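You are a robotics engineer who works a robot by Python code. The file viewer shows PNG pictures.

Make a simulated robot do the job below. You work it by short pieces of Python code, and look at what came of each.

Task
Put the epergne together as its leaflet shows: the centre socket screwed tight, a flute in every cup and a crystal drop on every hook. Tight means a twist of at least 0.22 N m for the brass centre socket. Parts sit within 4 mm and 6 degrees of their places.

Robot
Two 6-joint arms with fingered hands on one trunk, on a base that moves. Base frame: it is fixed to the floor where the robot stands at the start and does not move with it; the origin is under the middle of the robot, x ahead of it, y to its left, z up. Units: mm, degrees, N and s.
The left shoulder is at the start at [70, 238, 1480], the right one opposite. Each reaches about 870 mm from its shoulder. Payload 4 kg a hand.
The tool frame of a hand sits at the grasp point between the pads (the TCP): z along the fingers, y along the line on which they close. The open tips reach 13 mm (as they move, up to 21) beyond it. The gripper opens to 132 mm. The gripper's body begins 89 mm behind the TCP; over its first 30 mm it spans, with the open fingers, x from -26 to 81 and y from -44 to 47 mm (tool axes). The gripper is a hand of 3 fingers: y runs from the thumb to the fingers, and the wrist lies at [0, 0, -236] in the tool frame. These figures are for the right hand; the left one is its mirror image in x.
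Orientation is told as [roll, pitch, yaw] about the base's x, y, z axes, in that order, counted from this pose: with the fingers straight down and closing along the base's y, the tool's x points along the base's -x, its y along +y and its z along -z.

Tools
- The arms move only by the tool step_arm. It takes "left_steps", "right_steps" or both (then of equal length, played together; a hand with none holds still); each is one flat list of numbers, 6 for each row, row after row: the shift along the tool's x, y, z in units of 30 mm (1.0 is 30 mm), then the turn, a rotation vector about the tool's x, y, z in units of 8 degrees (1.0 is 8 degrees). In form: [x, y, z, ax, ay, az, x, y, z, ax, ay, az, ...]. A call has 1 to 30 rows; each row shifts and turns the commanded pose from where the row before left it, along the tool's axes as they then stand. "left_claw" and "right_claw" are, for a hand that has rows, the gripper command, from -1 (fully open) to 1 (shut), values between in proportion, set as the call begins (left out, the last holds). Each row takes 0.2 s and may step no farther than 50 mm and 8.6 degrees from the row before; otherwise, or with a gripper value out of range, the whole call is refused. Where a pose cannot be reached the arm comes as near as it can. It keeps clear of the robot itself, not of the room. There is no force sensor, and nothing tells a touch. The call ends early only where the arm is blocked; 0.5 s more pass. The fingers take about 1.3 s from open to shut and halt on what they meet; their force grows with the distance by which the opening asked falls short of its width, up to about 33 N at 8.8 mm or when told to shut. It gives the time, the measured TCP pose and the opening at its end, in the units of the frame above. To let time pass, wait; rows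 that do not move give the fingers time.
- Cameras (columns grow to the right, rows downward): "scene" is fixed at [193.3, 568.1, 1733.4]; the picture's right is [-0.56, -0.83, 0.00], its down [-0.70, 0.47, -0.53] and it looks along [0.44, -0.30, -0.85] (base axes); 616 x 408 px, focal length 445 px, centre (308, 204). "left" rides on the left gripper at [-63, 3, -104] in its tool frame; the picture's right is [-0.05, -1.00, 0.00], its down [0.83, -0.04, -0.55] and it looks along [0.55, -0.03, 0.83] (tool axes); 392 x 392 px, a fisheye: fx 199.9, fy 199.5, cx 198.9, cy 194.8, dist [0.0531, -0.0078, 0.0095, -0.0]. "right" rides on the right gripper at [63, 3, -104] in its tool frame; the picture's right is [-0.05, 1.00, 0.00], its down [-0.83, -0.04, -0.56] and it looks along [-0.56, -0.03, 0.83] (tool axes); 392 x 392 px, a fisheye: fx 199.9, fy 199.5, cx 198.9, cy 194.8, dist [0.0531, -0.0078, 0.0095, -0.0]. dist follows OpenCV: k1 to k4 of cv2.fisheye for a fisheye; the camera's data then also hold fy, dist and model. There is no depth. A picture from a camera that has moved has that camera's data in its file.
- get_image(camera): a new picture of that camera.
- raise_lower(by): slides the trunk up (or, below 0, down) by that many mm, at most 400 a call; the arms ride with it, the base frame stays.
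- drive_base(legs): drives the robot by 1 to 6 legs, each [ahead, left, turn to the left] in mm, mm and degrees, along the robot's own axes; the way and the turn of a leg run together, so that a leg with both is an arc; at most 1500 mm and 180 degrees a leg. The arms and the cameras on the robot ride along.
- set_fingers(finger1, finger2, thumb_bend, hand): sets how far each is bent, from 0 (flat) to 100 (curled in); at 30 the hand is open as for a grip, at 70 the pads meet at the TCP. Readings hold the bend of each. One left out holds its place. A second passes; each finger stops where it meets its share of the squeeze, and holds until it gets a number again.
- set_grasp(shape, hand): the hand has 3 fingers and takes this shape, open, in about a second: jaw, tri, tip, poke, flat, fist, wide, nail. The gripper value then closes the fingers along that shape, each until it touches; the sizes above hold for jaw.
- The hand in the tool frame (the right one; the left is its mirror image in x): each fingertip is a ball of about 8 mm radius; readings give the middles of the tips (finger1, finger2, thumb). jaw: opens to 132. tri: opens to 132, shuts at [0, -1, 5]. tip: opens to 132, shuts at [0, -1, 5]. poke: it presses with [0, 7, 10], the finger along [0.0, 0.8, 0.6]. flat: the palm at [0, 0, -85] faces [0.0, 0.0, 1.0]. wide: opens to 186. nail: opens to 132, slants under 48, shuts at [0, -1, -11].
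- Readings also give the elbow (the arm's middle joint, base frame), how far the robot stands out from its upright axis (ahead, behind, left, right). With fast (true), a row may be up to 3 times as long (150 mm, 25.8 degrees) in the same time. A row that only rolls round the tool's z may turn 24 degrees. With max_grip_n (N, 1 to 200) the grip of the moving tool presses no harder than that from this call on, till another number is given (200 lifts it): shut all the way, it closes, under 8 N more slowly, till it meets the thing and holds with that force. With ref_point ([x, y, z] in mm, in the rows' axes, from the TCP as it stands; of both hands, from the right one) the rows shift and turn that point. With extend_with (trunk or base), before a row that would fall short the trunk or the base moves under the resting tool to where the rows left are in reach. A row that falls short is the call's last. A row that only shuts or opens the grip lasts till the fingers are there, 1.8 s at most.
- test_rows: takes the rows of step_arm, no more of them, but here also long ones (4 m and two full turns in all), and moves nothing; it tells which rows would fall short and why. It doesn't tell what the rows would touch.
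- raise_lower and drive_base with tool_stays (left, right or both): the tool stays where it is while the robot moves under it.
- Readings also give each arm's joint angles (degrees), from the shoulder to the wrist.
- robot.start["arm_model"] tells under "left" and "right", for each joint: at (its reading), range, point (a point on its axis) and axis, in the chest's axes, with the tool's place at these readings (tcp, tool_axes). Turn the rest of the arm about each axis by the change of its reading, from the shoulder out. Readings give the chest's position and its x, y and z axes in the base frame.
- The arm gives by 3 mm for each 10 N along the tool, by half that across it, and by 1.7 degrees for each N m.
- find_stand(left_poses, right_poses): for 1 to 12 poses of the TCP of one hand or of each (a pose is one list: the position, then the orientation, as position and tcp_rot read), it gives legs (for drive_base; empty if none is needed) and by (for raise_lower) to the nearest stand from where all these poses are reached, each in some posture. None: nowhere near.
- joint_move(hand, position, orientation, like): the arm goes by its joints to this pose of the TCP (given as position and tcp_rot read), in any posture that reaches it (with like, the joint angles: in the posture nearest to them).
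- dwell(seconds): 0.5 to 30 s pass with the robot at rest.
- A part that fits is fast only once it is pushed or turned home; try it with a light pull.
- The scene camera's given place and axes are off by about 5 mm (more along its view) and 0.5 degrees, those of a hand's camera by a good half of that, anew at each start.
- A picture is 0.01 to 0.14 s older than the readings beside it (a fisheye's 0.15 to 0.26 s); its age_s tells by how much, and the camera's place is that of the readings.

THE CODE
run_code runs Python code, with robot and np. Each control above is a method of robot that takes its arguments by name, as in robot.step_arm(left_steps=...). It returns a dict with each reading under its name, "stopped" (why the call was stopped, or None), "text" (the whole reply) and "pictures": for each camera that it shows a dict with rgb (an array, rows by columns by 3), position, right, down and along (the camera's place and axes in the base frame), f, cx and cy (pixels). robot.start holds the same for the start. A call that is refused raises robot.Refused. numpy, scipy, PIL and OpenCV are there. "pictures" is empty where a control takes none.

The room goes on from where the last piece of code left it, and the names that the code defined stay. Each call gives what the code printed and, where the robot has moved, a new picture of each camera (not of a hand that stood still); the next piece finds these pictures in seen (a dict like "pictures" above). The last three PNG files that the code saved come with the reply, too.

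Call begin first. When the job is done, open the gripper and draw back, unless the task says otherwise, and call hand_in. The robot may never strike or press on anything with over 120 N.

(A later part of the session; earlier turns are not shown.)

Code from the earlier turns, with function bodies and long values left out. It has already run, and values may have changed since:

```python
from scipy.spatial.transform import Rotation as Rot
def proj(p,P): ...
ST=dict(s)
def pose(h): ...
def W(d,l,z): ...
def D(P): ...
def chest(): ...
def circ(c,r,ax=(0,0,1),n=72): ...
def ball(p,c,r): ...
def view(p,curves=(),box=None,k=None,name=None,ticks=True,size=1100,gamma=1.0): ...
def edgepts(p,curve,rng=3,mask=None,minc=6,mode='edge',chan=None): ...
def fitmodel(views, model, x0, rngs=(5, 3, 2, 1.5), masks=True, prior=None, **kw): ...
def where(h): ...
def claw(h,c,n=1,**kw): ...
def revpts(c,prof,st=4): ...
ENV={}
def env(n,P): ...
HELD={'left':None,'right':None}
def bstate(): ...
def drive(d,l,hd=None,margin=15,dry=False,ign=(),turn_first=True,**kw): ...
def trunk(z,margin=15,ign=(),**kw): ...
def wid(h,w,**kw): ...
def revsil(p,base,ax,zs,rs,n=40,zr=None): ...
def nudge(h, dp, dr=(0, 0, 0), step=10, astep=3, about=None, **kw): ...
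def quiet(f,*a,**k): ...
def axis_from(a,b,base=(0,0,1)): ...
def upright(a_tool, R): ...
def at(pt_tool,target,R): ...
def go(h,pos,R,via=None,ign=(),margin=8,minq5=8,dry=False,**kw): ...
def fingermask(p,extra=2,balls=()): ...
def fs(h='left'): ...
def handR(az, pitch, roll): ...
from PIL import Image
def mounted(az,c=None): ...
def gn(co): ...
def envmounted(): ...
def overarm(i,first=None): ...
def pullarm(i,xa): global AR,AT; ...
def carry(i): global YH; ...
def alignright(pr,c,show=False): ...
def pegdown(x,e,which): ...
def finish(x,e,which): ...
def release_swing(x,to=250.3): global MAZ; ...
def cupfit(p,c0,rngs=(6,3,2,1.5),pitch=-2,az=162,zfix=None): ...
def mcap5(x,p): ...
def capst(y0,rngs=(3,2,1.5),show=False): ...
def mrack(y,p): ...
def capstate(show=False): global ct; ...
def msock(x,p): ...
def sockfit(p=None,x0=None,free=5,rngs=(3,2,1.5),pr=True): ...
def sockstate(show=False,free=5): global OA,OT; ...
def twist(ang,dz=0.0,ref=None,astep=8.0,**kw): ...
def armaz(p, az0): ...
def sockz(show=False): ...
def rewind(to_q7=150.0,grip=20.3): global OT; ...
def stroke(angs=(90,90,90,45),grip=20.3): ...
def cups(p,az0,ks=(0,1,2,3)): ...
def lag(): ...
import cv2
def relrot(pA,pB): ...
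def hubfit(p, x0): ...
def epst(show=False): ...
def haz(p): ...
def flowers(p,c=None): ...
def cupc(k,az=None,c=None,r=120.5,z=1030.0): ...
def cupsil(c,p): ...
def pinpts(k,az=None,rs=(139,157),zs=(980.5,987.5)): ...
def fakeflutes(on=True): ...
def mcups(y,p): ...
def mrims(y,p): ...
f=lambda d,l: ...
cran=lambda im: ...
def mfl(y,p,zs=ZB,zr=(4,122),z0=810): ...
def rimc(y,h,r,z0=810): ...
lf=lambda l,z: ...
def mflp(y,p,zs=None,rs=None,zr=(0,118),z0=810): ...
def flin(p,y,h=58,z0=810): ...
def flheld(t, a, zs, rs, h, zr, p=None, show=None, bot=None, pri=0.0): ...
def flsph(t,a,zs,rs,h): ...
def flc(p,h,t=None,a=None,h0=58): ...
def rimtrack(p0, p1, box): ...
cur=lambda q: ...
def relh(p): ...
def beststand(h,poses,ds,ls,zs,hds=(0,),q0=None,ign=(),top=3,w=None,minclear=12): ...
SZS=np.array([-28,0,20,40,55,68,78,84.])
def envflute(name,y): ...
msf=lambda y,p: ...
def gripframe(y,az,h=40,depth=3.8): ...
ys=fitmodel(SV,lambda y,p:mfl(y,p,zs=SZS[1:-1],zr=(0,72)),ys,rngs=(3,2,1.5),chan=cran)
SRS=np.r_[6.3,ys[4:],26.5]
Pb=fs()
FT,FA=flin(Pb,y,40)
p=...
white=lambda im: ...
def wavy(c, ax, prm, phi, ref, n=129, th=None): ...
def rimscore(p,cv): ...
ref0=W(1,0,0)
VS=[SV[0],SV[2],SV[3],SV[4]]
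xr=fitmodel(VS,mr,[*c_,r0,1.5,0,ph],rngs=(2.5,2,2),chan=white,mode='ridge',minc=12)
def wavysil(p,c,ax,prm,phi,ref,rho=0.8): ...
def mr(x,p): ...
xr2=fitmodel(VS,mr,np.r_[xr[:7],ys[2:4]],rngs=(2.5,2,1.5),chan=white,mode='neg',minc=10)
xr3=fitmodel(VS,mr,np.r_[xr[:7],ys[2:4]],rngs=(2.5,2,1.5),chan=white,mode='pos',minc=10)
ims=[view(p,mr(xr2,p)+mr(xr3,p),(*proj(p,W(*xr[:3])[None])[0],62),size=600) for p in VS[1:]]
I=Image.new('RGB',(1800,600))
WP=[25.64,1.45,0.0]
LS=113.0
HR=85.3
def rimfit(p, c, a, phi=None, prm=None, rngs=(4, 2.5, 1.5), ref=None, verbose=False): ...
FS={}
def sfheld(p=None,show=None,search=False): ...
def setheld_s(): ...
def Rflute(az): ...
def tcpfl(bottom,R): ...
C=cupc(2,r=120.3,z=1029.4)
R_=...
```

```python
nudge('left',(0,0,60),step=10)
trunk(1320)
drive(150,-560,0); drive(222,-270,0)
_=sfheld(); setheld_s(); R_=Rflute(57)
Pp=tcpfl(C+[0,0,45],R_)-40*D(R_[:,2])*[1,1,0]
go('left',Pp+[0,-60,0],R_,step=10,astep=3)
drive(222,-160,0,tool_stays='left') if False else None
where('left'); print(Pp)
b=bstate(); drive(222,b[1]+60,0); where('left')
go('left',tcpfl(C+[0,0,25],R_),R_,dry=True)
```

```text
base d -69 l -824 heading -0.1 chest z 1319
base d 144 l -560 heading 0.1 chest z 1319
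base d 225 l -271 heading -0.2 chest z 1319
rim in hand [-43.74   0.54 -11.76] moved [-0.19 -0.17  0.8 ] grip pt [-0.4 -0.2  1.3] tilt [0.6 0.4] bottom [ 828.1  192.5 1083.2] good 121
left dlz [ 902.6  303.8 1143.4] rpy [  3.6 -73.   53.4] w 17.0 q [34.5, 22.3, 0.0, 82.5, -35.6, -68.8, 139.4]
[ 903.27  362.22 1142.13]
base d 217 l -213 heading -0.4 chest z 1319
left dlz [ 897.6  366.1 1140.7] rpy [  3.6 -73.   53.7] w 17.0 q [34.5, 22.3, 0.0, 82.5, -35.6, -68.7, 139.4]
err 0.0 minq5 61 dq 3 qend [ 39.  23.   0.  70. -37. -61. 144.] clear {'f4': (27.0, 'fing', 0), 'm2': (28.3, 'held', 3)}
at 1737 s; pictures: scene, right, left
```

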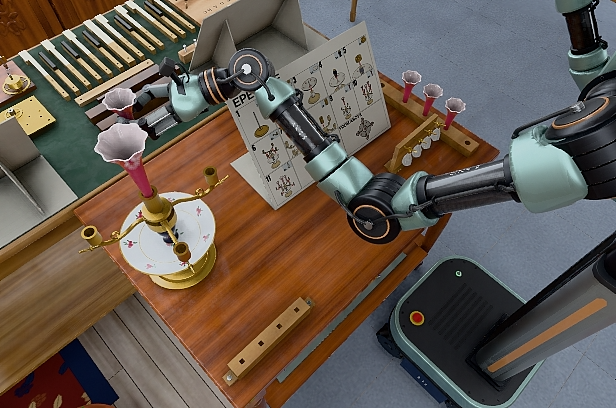

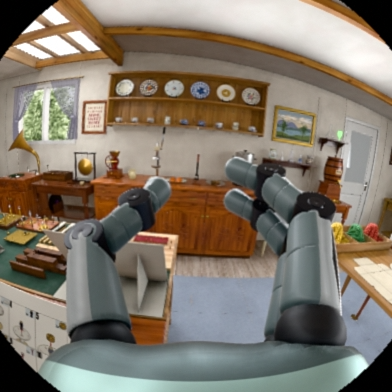

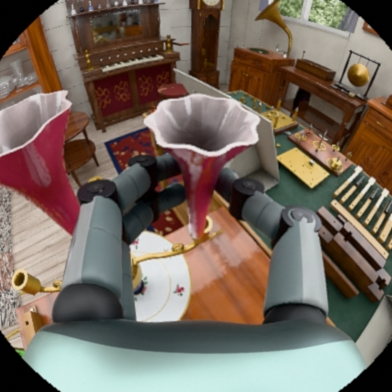

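```python
go('left',tcpfl(C+[0,0,22],R_),R_,step=8,astep=3)
def cuprel(p,c,a,C0,show=True,z=None):
    q=dict(p); m=fingermask(p)
    for h in np.linspace(-28,50,30): cv2.fillPoly(m,[proj(p,ball(p,c-(HR-h)*a,np.interp(h,SZS,SRS)+1.6)).astype(np.int32)],0) if h>-22 else None
    cv2.fillPoly(m,[proj(p,circ(c-LS*a,8.3,a)).astype(np.int32)],0)
    q['mask']=m; z=C0[2] if z is None else z
    mm=lambda y,p:[circ(W(y[0],y[1],z),13.6,n=48),circ(W(y[0],y[1],z),9.15,n=36)]
    y=quiet(fitmodel,[q],mm,C0[:2],rngs=(3,2,1.5))
    b=D(c-LS*a); e=np.r_[y,z]-b; print('cup',y.round(1),'cup - stem end',e.round(1))
    if show: view(p,mm(y,p)+[circ(c-LS*a,7,a)],(*proj(p,W(*y,z)[None])[0],28),name='a.png',size=800)
    return e,np.r_[y,z]
p,c,a=sfheld(); e,Cm=cuprel(p,c,a,C)
```

```text
rim in hand [-43.47   0.12 -12.94] moved [ 0.27 -0.42 -1.19] grip pt [-0.3 -0.1  0.9] tilt [ 0.3 -1. ] bottom [ 925.3  394.4 1054.3] good 120
cup [923.6 395.3] cup - stem end [ -1.7   0.9 -24.9]
at 1740 s; pictures: scene, left, a.png
```

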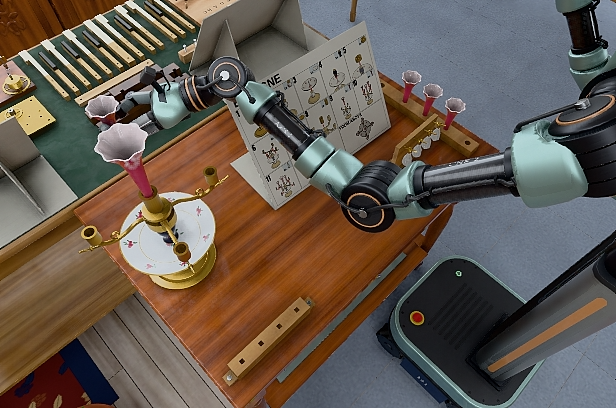

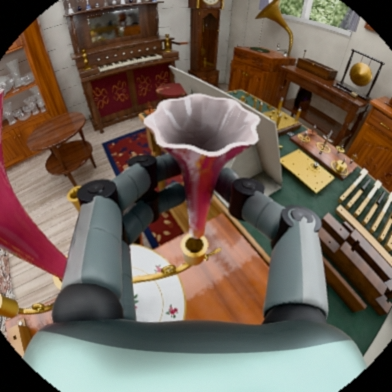

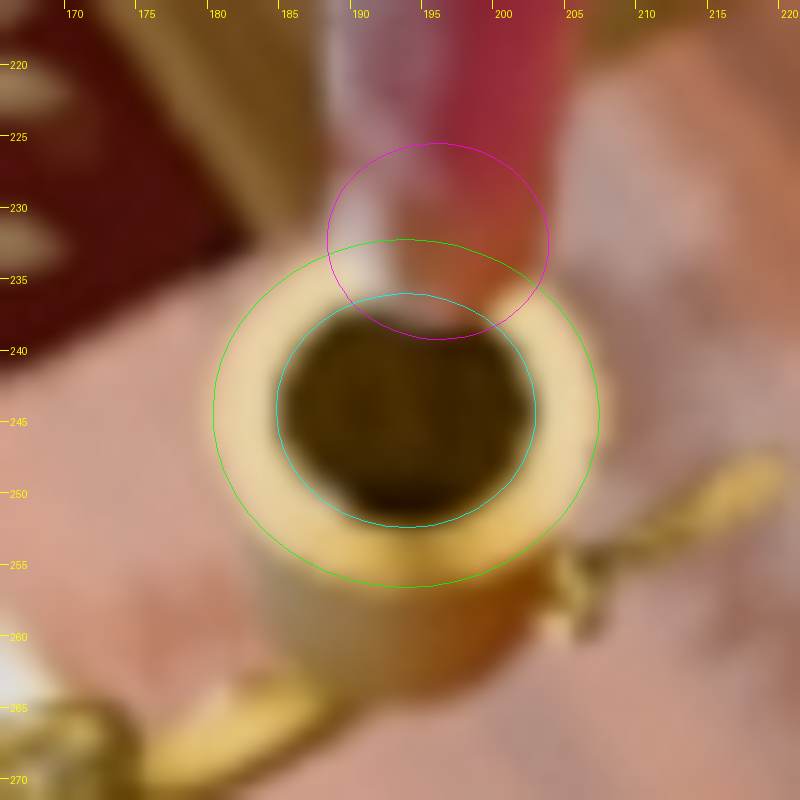

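```python
def flcorrect(e,a,dz,c):
    # move the stem end by e (xy) and dz, and set the flute upright about its end
    ad=D(a); w=np.degrees(np.cross(ad,[0,0,1.]))
    nudge('left',(e[0],e[1],dz),w if np.linalg.norm(w)>0.5 else (0,0,0),step=5,astep=1,about=D(c-LS*a))
flcorrect(e,a,e[2]+8,c)
p,c,a=sfheld(); e,Cm=cuprel(p,c,a,Cm,show=False)
flcorrect(e,a,e[2]+2.5,c)
p,c,a=sfheld(); e,Cm=cuprel(p,c,a,Cm)
```

```text
rim in hand [-43.49   0.1  -12.98] moved [-0.02 -0.01 -0.04] grip pt [-0.4 -0.2  0.9] tilt [-0.6 -0.4] bottom [ 923.9  395.6 1037.4] good 121
cup [923.5 395.4] cup - stem end [-0.4 -0.2 -8. ]
rim in hand [-43.38   0.15 -13.21] moved [ 0.11  0.05 -0.23] grip pt [-0.3 -0.4  0.8] tilt [-0.   0.5] bottom [ 924.2  394.4 1031.4] good 124
cup [923.7 395. ] cup - stem end [-0.5  0.6 -2. ]
at 1743 s; pictures: scene, left, a.png
```

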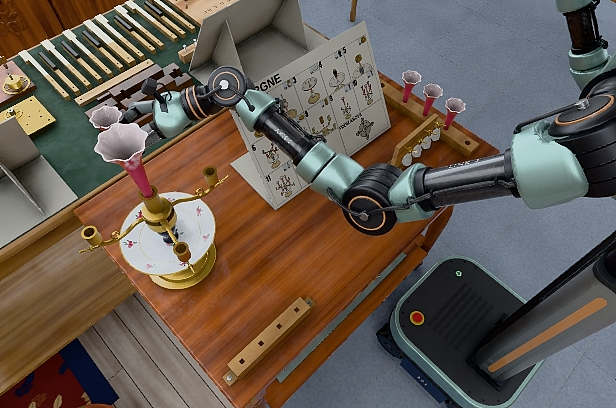

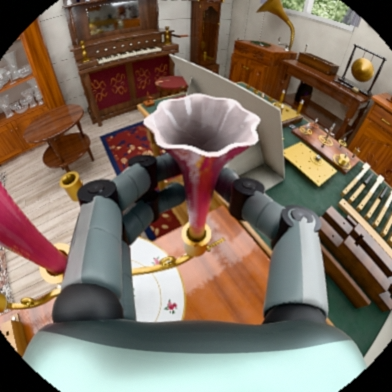

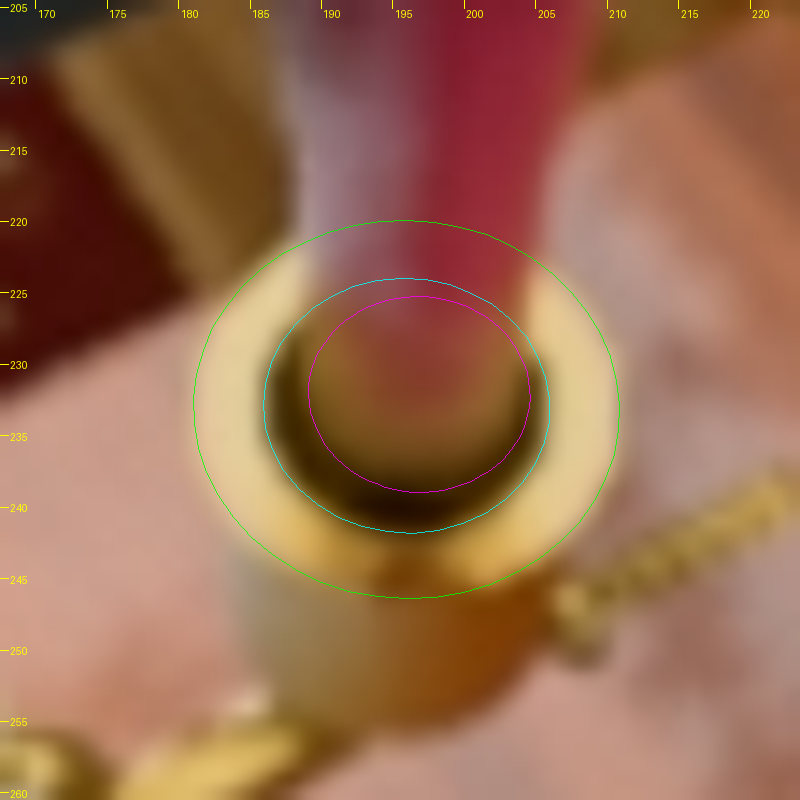

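```python
def flinsert(e,first=(6,7,7,4),nmax=7):
    global Cm
    p,c,a=LASTF; z0=D(c-LS*a)[2]; t0=FS['c'].copy(); a0=FS['a'].copy()
    for i,dz in enumerate(list(first)+[2]*nmax):
        tl=FS['c'].copy(); al=FS['a'].copy()
        nudge('left',(e[0]*0.6 if i==0 else 0,e[1]*0.6 if i==0 else 0,-dz),step=3.5)
        p,c,a=sfheld(); e2,_=cuprel(p,c,a,Cm,show=False)
        up=(FS['c']-t0)@FS['a']; turn=np.degrees(np.linalg.norm(FS['a']-a0))
        print('   pushed up %.2f turned %.1f'%(up,turn))
        if up>0.45 or turn>2.5: break
    return p,c,a
LASTF=(p,c,a); p,c,a=flinsert(e)
view(p,name='a.png',size=900)
```

```text
rim in hand [-43.27   0.57 -13.44] moved [ 0.12  0.42 -0.23] grip pt [-0.3 -0.3  1. ] tilt [-0.7  0.3] bottom [ 925.   394.4 1026.8] good 123
cup [924.2 395.1] cup - stem end [-0.8  0.7  2.6]
   pushed up -0.03 turned 0.7
rim in hand [-43.27   0.53 -13.33] moved [-0.   -0.04  0.11] grip pt [-0.3 -0.2  1.1] tilt [-0.5  0.3] bottom [ 925.1  395.7 1018.8] good 123
cup [924.5 395.6] cup - stem end [-0.6 -0.2 10.6]
   pushed up -0.06 turned 0.6
rim in hand [-43.42   0.24 -13.14] moved [-0.15 -0.29  0.2 ] grip pt [-0.4 -0.5  0.9] tilt [-0.3  0.6] bottom [ 924.6  394.9 1011.8] good 123
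cup [923.8 395. ] cup - stem end [-0.7  0.1 17.6]
   pushed up 0.01 turned 0.3
rim in hand [-43.54   0.41 -13.05] moved [-0.12  0.17  0.09] grip pt [-0.4 -0.4  0.7] tilt [-0.1  1. ] bottom [ 923.8  394.  1007.6] good 123
cup [923.2 394.5] cup - stem end [-0.6  0.4 21.8]
   pushed up 0.10 turned 0.5
rim in hand [-43.3    0.24 -13.26] moved [ 0.24 -0.17 -0.21] grip pt [-0.3 -0.4  1. ] tilt [-0.3  0.3] bottom [ 923.8  395.6 1005.4] good 122
cup [923.6 395. ] cup - stem end [-0.3 -0.7 24. ]
   pushed up -0.06 turned 0.4
rim in hand [-43.33   0.24 -13.31] moved [-0.03 -0.   -0.05] grip pt [-0.3 -0.4  0.9] tilt [-0.4  0.3] bottom [ 924.   394.6 1003.7] good 124
cup [923.2 394.2] cup - stem end [-0.8 -0.4 25.7]
   pushed up -0.02 turned 0.3
rim in hand [-43.31   0.19 -13.44] moved [ 0.02 -0.05 -0.13] grip pt [-0.3 -0.4  0.9] tilt [-0.3  0.2] bottom [ 923.2  395.7 1002.4] good 124
cup [922.6 395.6] cup - stem end [-0.6 -0.1 27. ]
   pushed up 0.01 turned 0.4
rim in hand [-43.54   0.48 -13.81] moved [-0.22  0.29 -0.36] grip pt [-0.7 -0.4  0.8] tilt [-0.9  0. ] bottom [ 924.4  394.9 1001.5] good 124
cup [923.9 394.5] cup - stem end [-0.5 -0.4 27.9]
   pushed up 0.34 turned 0.9
rim in hand [-43.91   0.32 -14.36] moved [-0.37 -0.16 -0.55] grip pt [-1.1 -0.4  0.4] tilt [-0.9 -0.4] bottom [ 923.8  394.6 1001.6] good 124
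cup [923.3 394.3] cup - stem end [-0.5 -0.3 27.8]
   pushed up 0.88 turned 1.0
at 1754 s; pictures: scene, left, a.png
```

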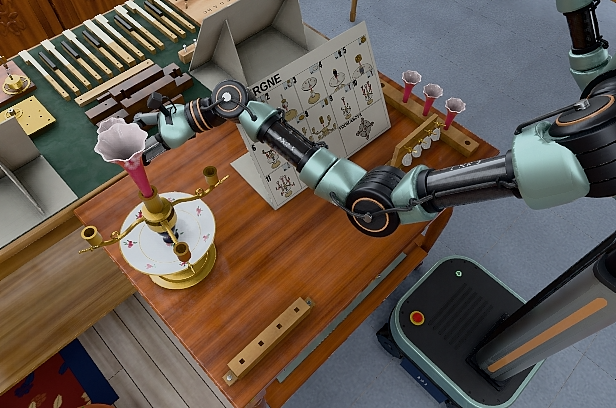

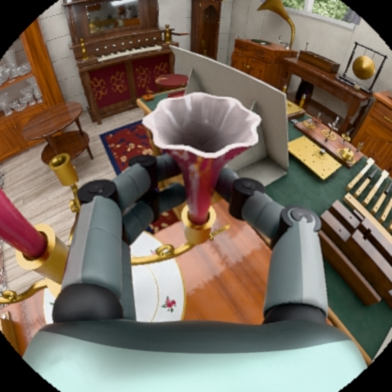

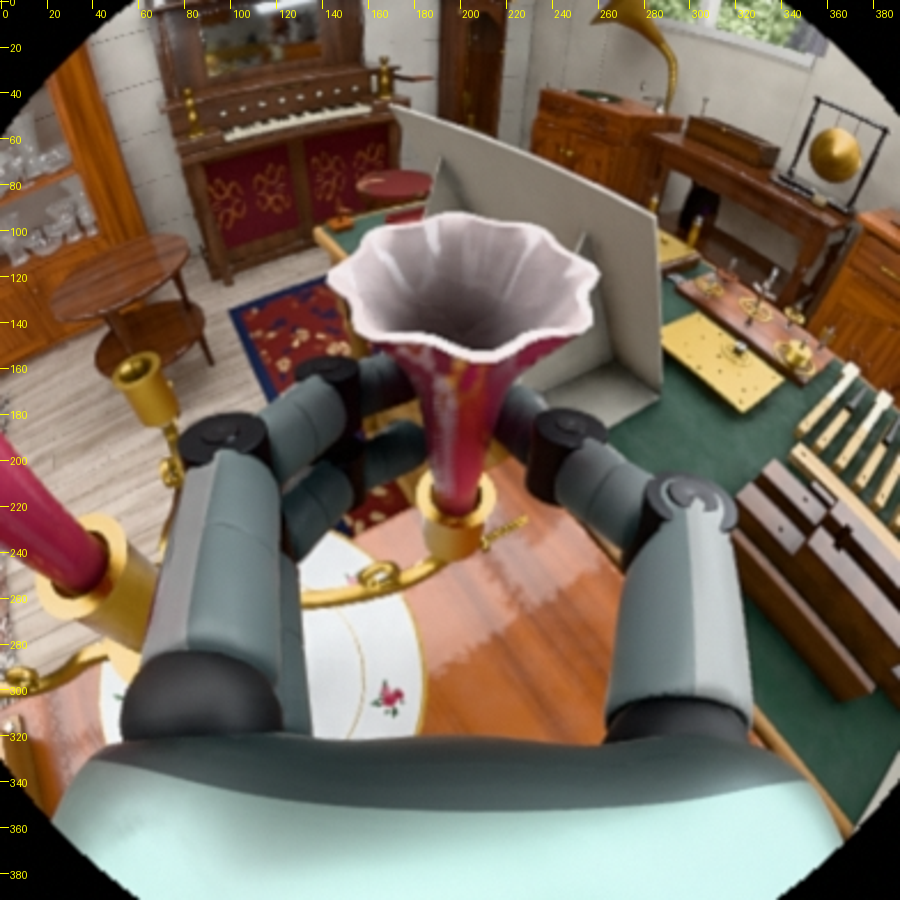

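```python
def flrelease(name,back=70):
    nudge('left',(0,0,2),step=2)
    wid('left',22); p,c,a=sfheld()
    wid('left',36); p,c,a=sfheld(search=True)
    HELD['left']=None
    zf=D(p['R'][:,2]); zf[2]=0; zf/=np.linalg.norm(zf)
    go('left',D(p['P'])-back*zf+[0,0,8],p['R'],step=10)
    q=fs(); c2,a2,ph,good,cv=rimfit(q,c,a,None)
    print('standing: rim',D(c2).round(1),'tilt',np.degrees(D(a2)[:2]).round(1),'good',good)
    view(q,[cv],name='a.png',size=900)
    X=revpts([0,0,0],list(zip(SRS[1:]+0.7,SZS[1:]))); env(name,Rot.from_rotvec(np.cross([0,0,1.],D(a))).apply(X)+D(c-HR*a))
flrelease('f2')
```

```text
rim in hand [-45.44   0.23 -13.82] moved [-1.53 -0.09  0.54] grip pt [-2.5 -0.7  0.5] tilt [-0.7  0.5] bottom [ 924.1  395.6 1002.3] good 125
rim in hand [-45.99  -1.71 -12.47] moved [-0.55 -1.94  1.35] grip pt [-2.8 -1.6  1.2] tilt [0.9 0.4] bottom [ 923.5  395.8 1002.3] good 124
standing: rim [ 925.8  396.9 1115.4] tilt [0.7 0.2] good 125
at 1761 s; pictures: scene, left, a.png
```

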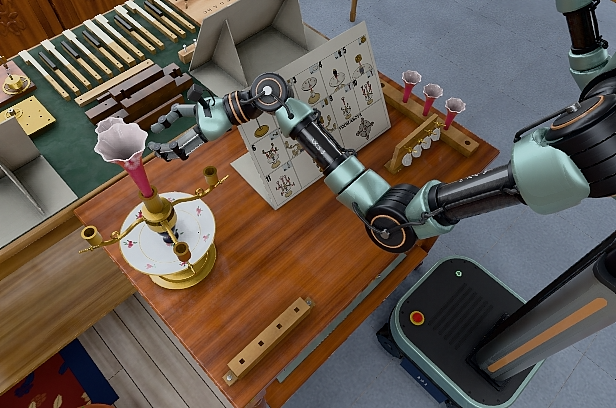

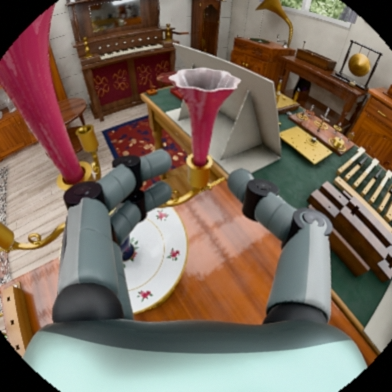

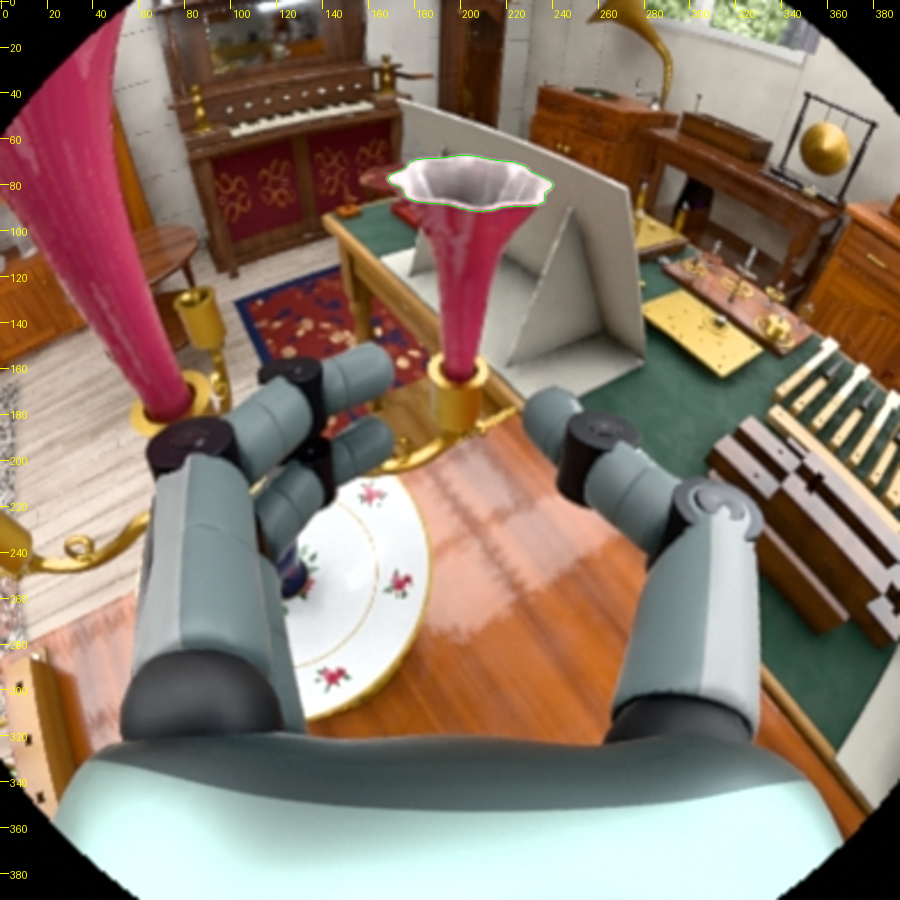

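```python
p=fs(); go('left',D(p['P'])+[-25,-70,45],handR(52,15,180),step=15)
def torack(G0,name):
    drive(190,-480,0); drive(G0[0]-622,-820,0)
    R_=handR(45,15,180); P_=np.array([*G0,850.])-95*D(R_[:,2])
    dz=chest()[0][2]-1170
    go('left',P_+[0,0,dz],R_,step=25,astep=6)
    trunk(1170); wid('left',38)
    go('left',np.array([*G0,850.])-60*D(R_[:,2]),R_,step=15)
    p=fs(); c,a,ph,good,cv=rimfit(p,W(*G0,895.3),np.array([0,0,1.]),None)
    print('rim',D(c).round(1),'tilt',np.degrees(D(a)[:2]).round(1),'good',good,'base',D(c-HR*a).round(1))
    view(p,[cv]+revsil(p,c-HR*a,a,SZS,SRS,n=50,zr=(-4,60)),(197,150,90),name='a.png',size=900)
    return p,c,a,ph
p,c,a,ph=torack((620,-340),'flute1')
```

```text
base d 194 l -479 heading 0.5 chest z 1319
base d -5 l -816 heading -0.2 chest z 1321
base d -5 l -816 heading -0.2 chest z 1169
rim [ 621.7 -341.2  895.1] tilt [0.3 0.4] good 129 base [ 621.2 -341.9  809.8]
at 1776 s; pictures: scene, right, left, a.png
```

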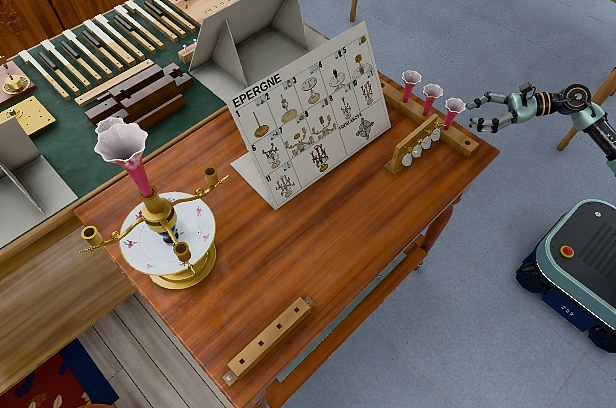

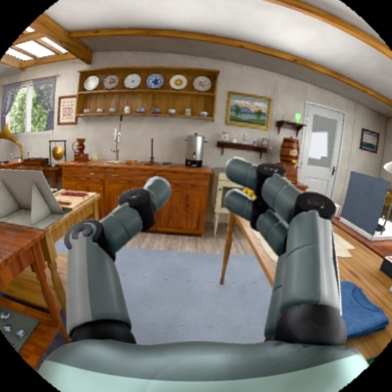

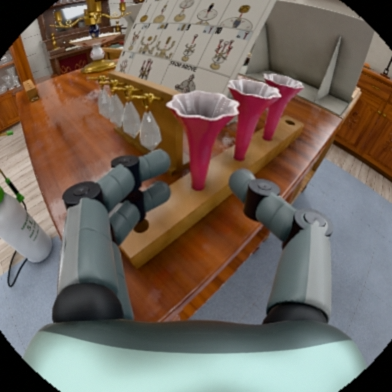

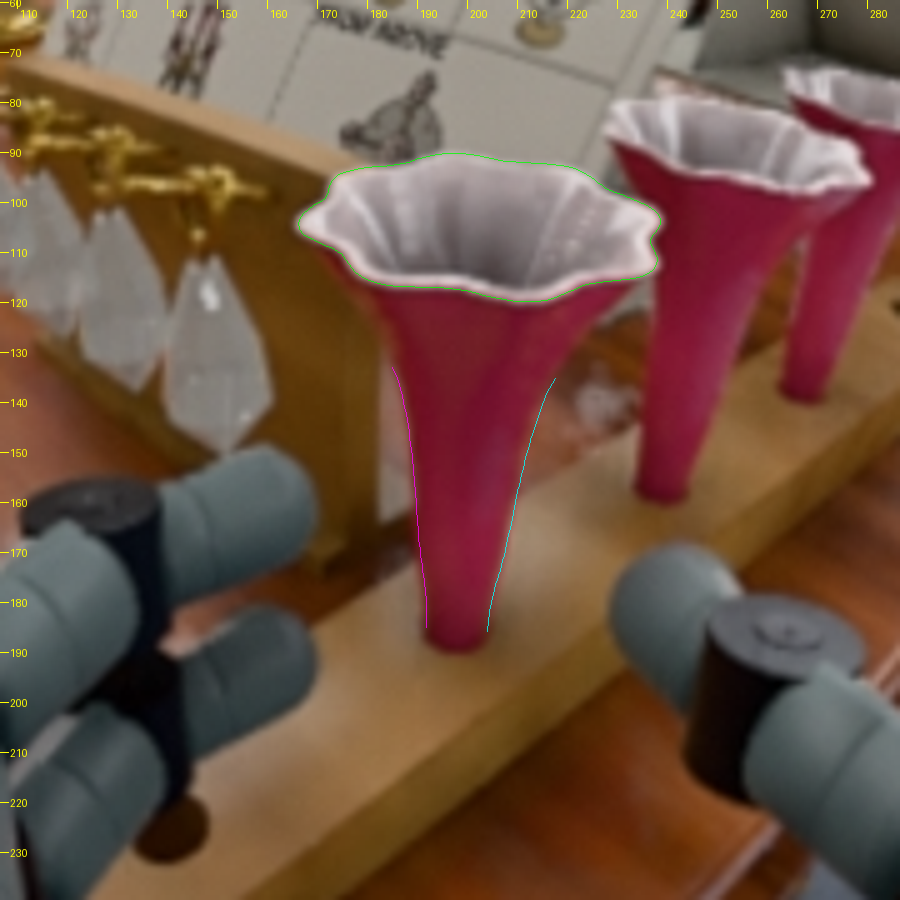

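```python
def pickflute(p,c,a,ph,name,az=45):
    G=D(c-(HR-40)*a); R_=handR(az,13,180); tgt=np.array([0,-0.4,4.8])
    X=revpts([0,0,0],list(zip(SRS[1:]+0.7,SZS[1:]))); env(name,X+D(c-HR*a))
    go('left',at(tgt,G,R_),R_,step=8,ign=(name,),dry=True)
    go('left',at(tgt,G,R_),R_,step=8,ign=(name,))
    q=fs(); FS.update(c=q['R'].T@(c-q['P']),a=q['R'].T@a,ph=ph)
    for i in range(3):
        q,c,a=sfheld(q,search=(i==0)); er=FS['c']-(HR-40)*FS['a']-tgt
        if np.abs(er[1:]).max()<0.6: break
        nudge('left',D(q['R']@(er*[0,1,1])),step=2); q=fs()
    wid('left',27); claw('left',1.0,max_grip_n=5); w0=ST['left_width']; print('width',w0)
    sfheld()
    wid('left',w0-3.6,max_grip_n=14)
    for dz in (10,32):
        nudge('left',D(a)*dz,step=5); q,c2,a2=sfheld(show=[])
    ENV.pop(name); setheld_s()
pickflute(p,c,a,ph,'flute1')
```

```text
err 0.0 minq5 52 dq 3 qend [  8.  13.   0.  94. -49. -52. 153.] clear {'fluterack': (20.2, 'fing', 4), 'droprack': (31.0, 'fing', 4)}
rim in hand [-44.09  -0.69  -4.14] moved [0.47 0.86 1.  ] grip pt [ 0.1 -0.7  5.6] tilt [0.4 0.4] bottom [ 620.9 -340.9  781.5] good 128
rim in hand [-44.01  -0.05  -4.91] moved [ 0.08  0.64 -0.77] grip pt [ 0.2 -0.1  4.9] tilt [0.5 0.5] bottom [ 621.3 -342.   781. ] good 129
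width 19.5
rim in hand [-43.97  -0.18  -5.59] moved [ 0.04 -0.13 -0.68] grip pt [0.2 0.  4.6] tilt [ 0.2 -0.1] bottom [ 621.5 -341.4  781. ] good 126
rim in hand [-43.96   0.37  -6.02] moved [ 0.01  0.55 -0.43] grip pt [ 0.1 -0.   4.5] tilt [-0.5  0.2] bottom [ 621.  -340.6  791.3] good 117
rim in hand [-43.59   0.27  -7.43] moved [ 0.37 -0.11 -1.41] grip pt [0.1 0.2 4.7] tilt [-1.8 -1.7] bottom [ 623.5 -339.5  823.5] good 127
at 1786 s; pictures: scene, left, a.png
```

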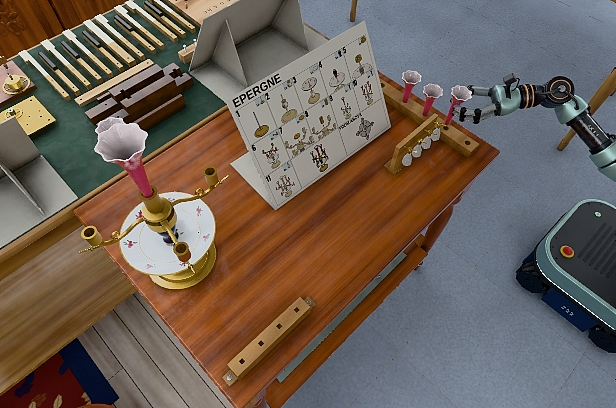

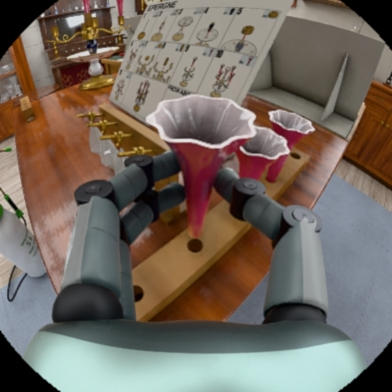

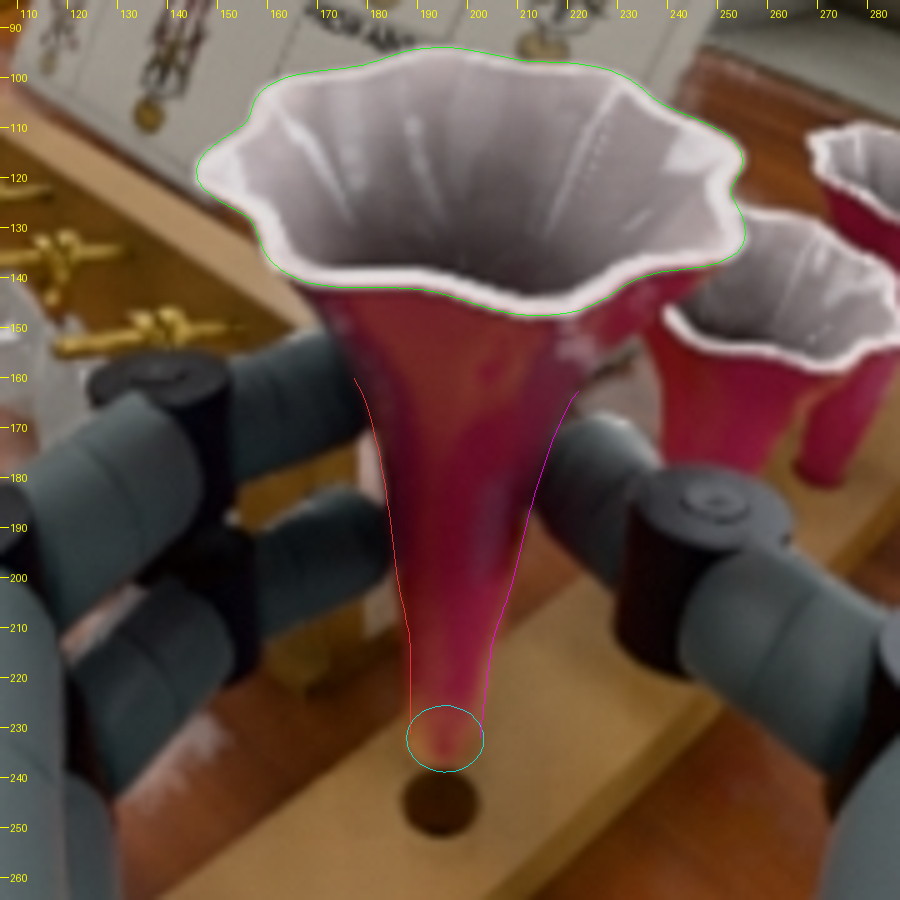

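```python
nudge('left',(-12,-12,25),step=6)
R_=Rflute(45); go('left',D(pose('left')[0])+[-10,0,85],R_,step=10,astep=3)
_=sfheld(); setheld_s()
C=cupc(3,r=120.3,z=1029.4); print(C)
for az in (-5,10,20):
    R_=Rflute(az); ps=[(tcpfl(C+[0,0,u],R_)-t*D(R_[:,2])*[1,1,0],R_) for t,u in ((60,50),(0,25),(0,-27),(70,-20))]
    h_=HELD['left']; HELD['left']=None
    print(az); beststand('left',ps,(170,215),(-10,20,45),(1200,1260,1320),hds=(0,8),w=38,top=2,q0=[15,25,0,110,0,-50,100]); HELD['left']=h_
```

```text
rim in hand [-43.56  -0.08  -7.55] moved [ 0.02 -0.34 -0.12] grip pt [ 0.  -0.   4.7] tilt [-0.1 -0.3] bottom [ 600.4 -352.   933.6] good 124
[ 825.7   533.71 1029.4 ]
-5
(15.5, (170, 45, 8, 1320), array([  9.,  54.,   0., 104.,  59., -33.,  87.]), array([  3.,  49.,   0., 100.,  62., -26.,  77.])) {'m3': (26.9, 'fing')}
(14.0, (170, 20, 8, 1320), array([  9.,  56.,   0., 100.,  67., -31.,  81.]), array([  3.,  51.,   0.,  96.,  72., -24.,  69.])) {'m3': (26.9, 'fing')}
10
(25.0, (170, 45, 8, 1320), array([ 10.,  40.,   0., 113.,  21., -47., 113.]), array([  3.,  36.,   0., 109.,  16., -37., 113.])) {'m3': (26.9, 'fing'), 'f4': (35.6, 'fing')}
(23.6, (170, 20, 8, 1320), array([ 10.,  45.,   0., 110.,  25., -43., 114.]), array([  3.,  41.,   0., 106.,  20., -34., 113.])) {'m3': (26.9, 'fing'), 'f4': (35.6, 'fing')}
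20
(26.1, (170, -10, 8, 1320), array([ 13.,  38.,   0., 110.,  10., -50., 120.]), array([  6.,  35.,   0., 106.,   4., -41., 122.])) {'m3': (26.9, 'fing'), 'f4': (27.3, 'fing'), 'socket': (37.1, 'fing')}
(25.5, (170, -10, 8, 1260), array([ 20.,  41.,   0., 112.,  16., -59., 119.]), array([ 10.,  39.,   0., 111.,   9., -49., 122.])) {'m3': (26.9, 'fing'), 'f4': (27.3, 'fing'), 'socket': (37.1, 'fing')}
at 1790 s; pictures: scene, left
```

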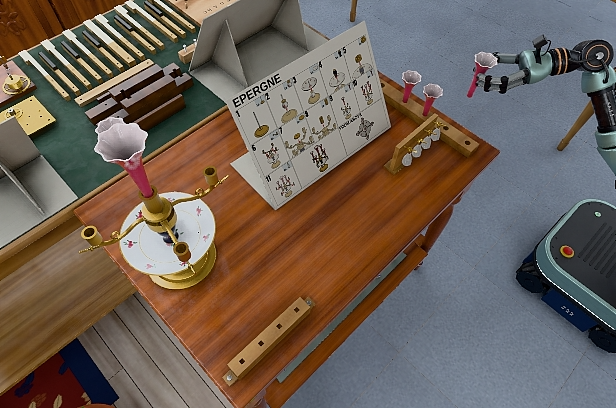

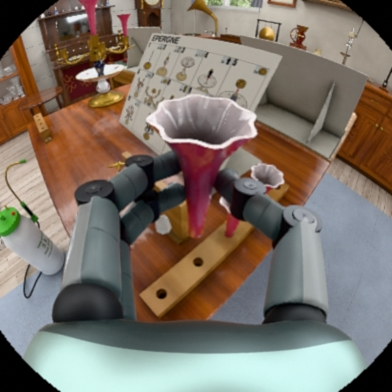

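```python
trunk(1320)
drive(70,-500,0); drive(70,-60,0)
drive(100,-30,8); where('left')
_=sfheld(); setheld_s(); R_=Rflute(15)
go('left',[700,505,1145],R_,step=10,astep=3)
drive(170,0,8); where('left')
go('left',tcpfl(C+[0,0,22],R_),R_,via=[(tcpfl(C+[0,0,45],R_)-30*D(R_[:,2])*[1,1,0],R_)],step=8,astep=3)
p,c,a=sfheld(); e,Cm=cuprel(p,c,a,C)
```

```text
base d -5 l -816 heading -0.2 chest z 1320
base d 69 l -504 heading -0.2 chest z 1321
base d 66 l -55 heading 0.2 chest z 1320
base d 108 l -33 heading 7.8 chest z 1322
left dlz [ 637.2  509.2 1152.5] rpy [  0.5 -74.6  52.8] w 19.1 q [15.9, 17.5, 0.0, 116.1, -32.5, -75.8, 130.2]
rim in hand [-43.55  -0.12  -7.98] moved [ 0.01 -0.05 -0.43] grip pt [-0.2 -0.   5.1] tilt [-0.5 -1.1] bottom [ 638.6  513.4 1085.3] good 114
base d 163 l -1 heading 7.8 chest z 1321
left dlz [ 763.2  536.3 1145.6] rpy [  0.1 -73.4  14.9] w 19.1 q [11.2, 46.5, 0.0, 107.7, 21.2, -44.4, 118.0]
rim in hand [-43.38  -0.12  -8.85] moved [ 0.17  0.   -0.87] grip pt [-0.2 -0.   5. ] tilt [-1.  -0.5] bottom [ 825.3  535.4 1052.6] good 119
cup [823.4 533.4] cup - stem end [ -1.9  -2.  -23.2]
at 1809 s; pictures: scene, right, left, a.png
```

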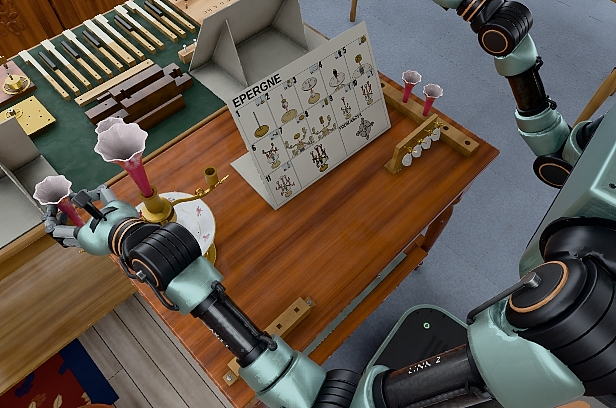

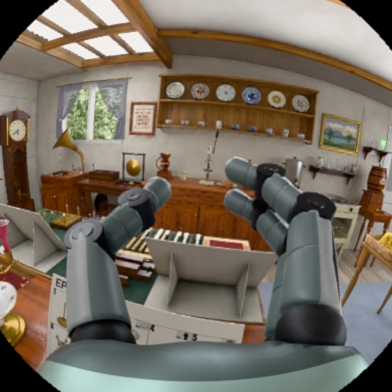

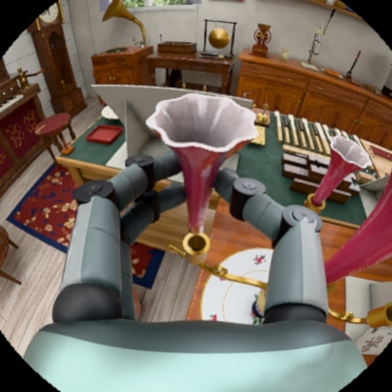

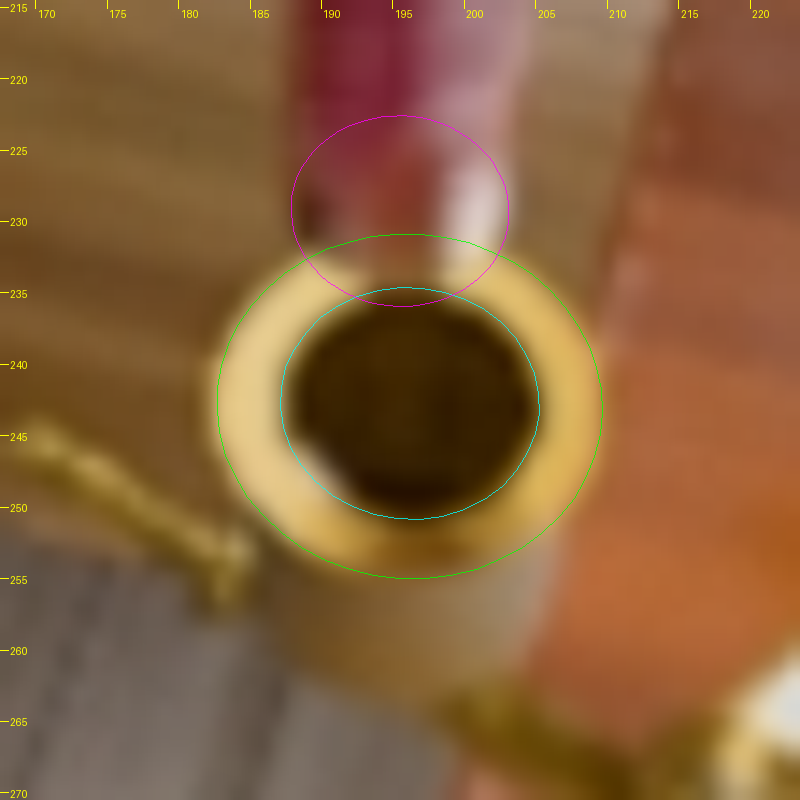

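```python
def alignflute():
    global p,c,a,e,Cm,LASTF
    flcorrect(e,a,e[2]+8,c)
    p,c,a=sfheld(); e,Cm=cuprel(p,c,a,Cm,show=False)
    for i in range(3):
        flcorrect(e,a,e[2]+2.5,c)
        p,c,a=sfheld(); e,Cm=cuprel(p,c,a,Cm)
        if np.hypot(*e[:2])<1.0: break
    LASTF=(p,c,a); return np.hypot(*e[:2])<1.2
if alignflute():
    p,c,a=flinsert(e,first=(6,8,8,4)); view(p,name='b.png',size=800)
```

```text
rim in hand [-43.35  -0.12  -8.69] moved [ 0.03 -0.    0.16] grip pt [-0.3  0.   5.3] tilt [-0.4  0.2] bottom [ 824.7  532.7 1038.4] good 124
cup [824.5 532.7] cup - stem end [-0.2 -0.  -9. ]
rim in hand [-43.34  -0.13  -8.68] moved [ 0.01 -0.    0.01] grip pt [-0.3  0.   5.3] tilt [-0.5  0.2] bottom [ 824.8  532.8 1031.1] good 124
cup [824.  533.1] cup - stem end [-0.8  0.3 -1.7]
rim in hand [-43.8   -0.21  -8.82] moved [-0.46 -0.08 -0.14] grip pt [-1.2  0.1  6.7] tilt [-2.3 -0.5] bottom [ 827.1  534.  1025.3] good 121
cup [824.6 532.9] cup - stem end [-2.5 -1.1  4.1]
   pushed up 0.48 turned 2.0
at 1813 s; pictures: scene, left, a.png, b.png
```

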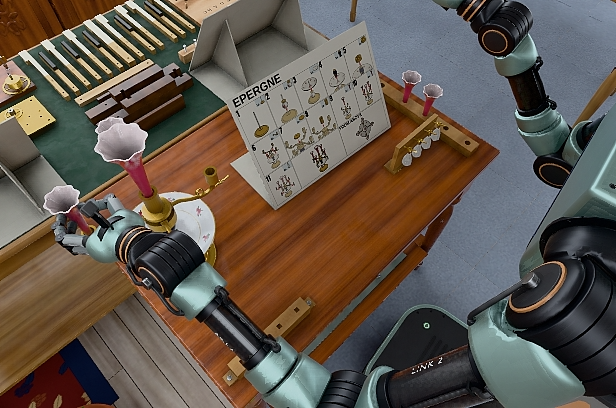

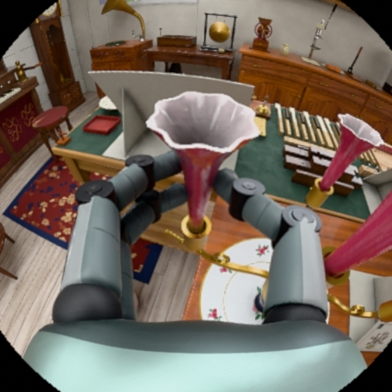

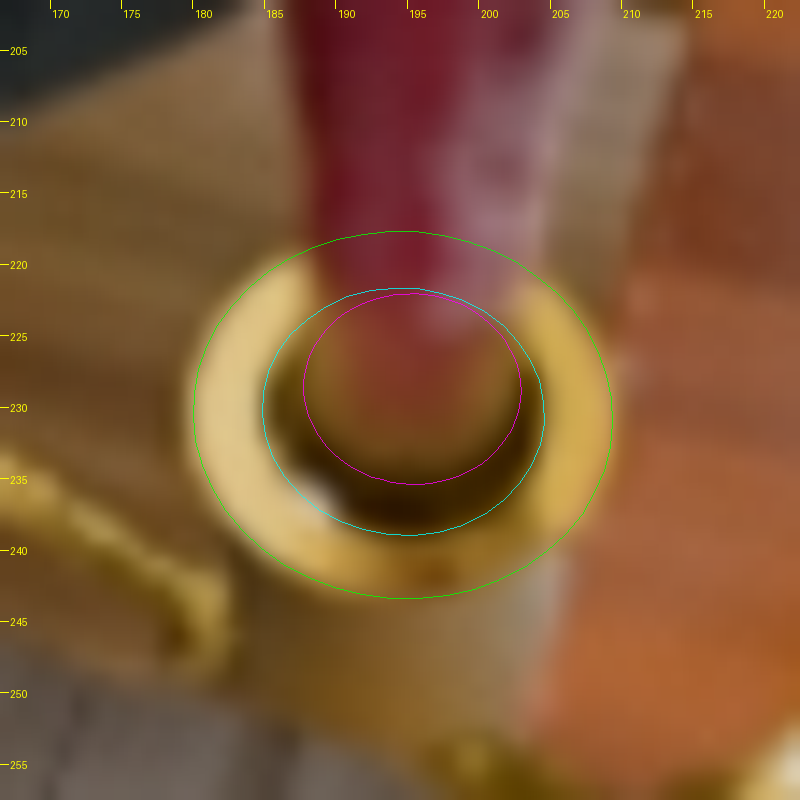

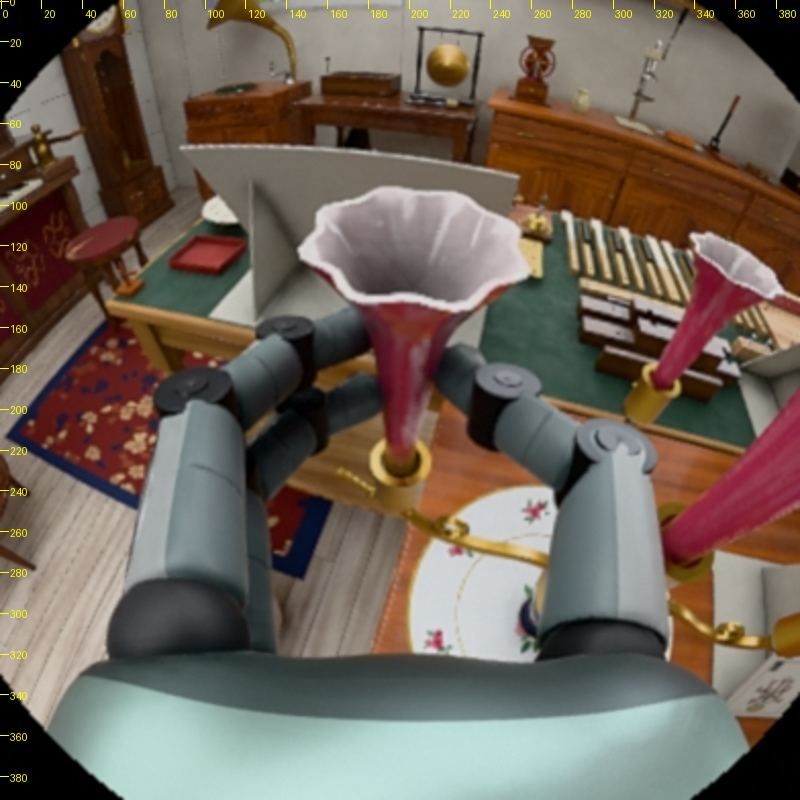

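```python
p,c,a=sfheld(show=[]); I1=Image.open('a.png').copy(); I1.save('b.png')
e,Cm=cuprel(p,c,a,Cm)
```

```text
rim in hand [-43.77  -0.23  -9.02] moved [ 0.04 -0.02 -0.2 ] grip pt [-1.3  0.   6.6] tilt [-2.5 -0.5] bottom [ 827.3  534.  1025.4] good 121
cup [824.8 532.9] cup - stem end [-2.5 -1.1  4. ]
at 1814 s; pictures: scene, b.png, a.png
```

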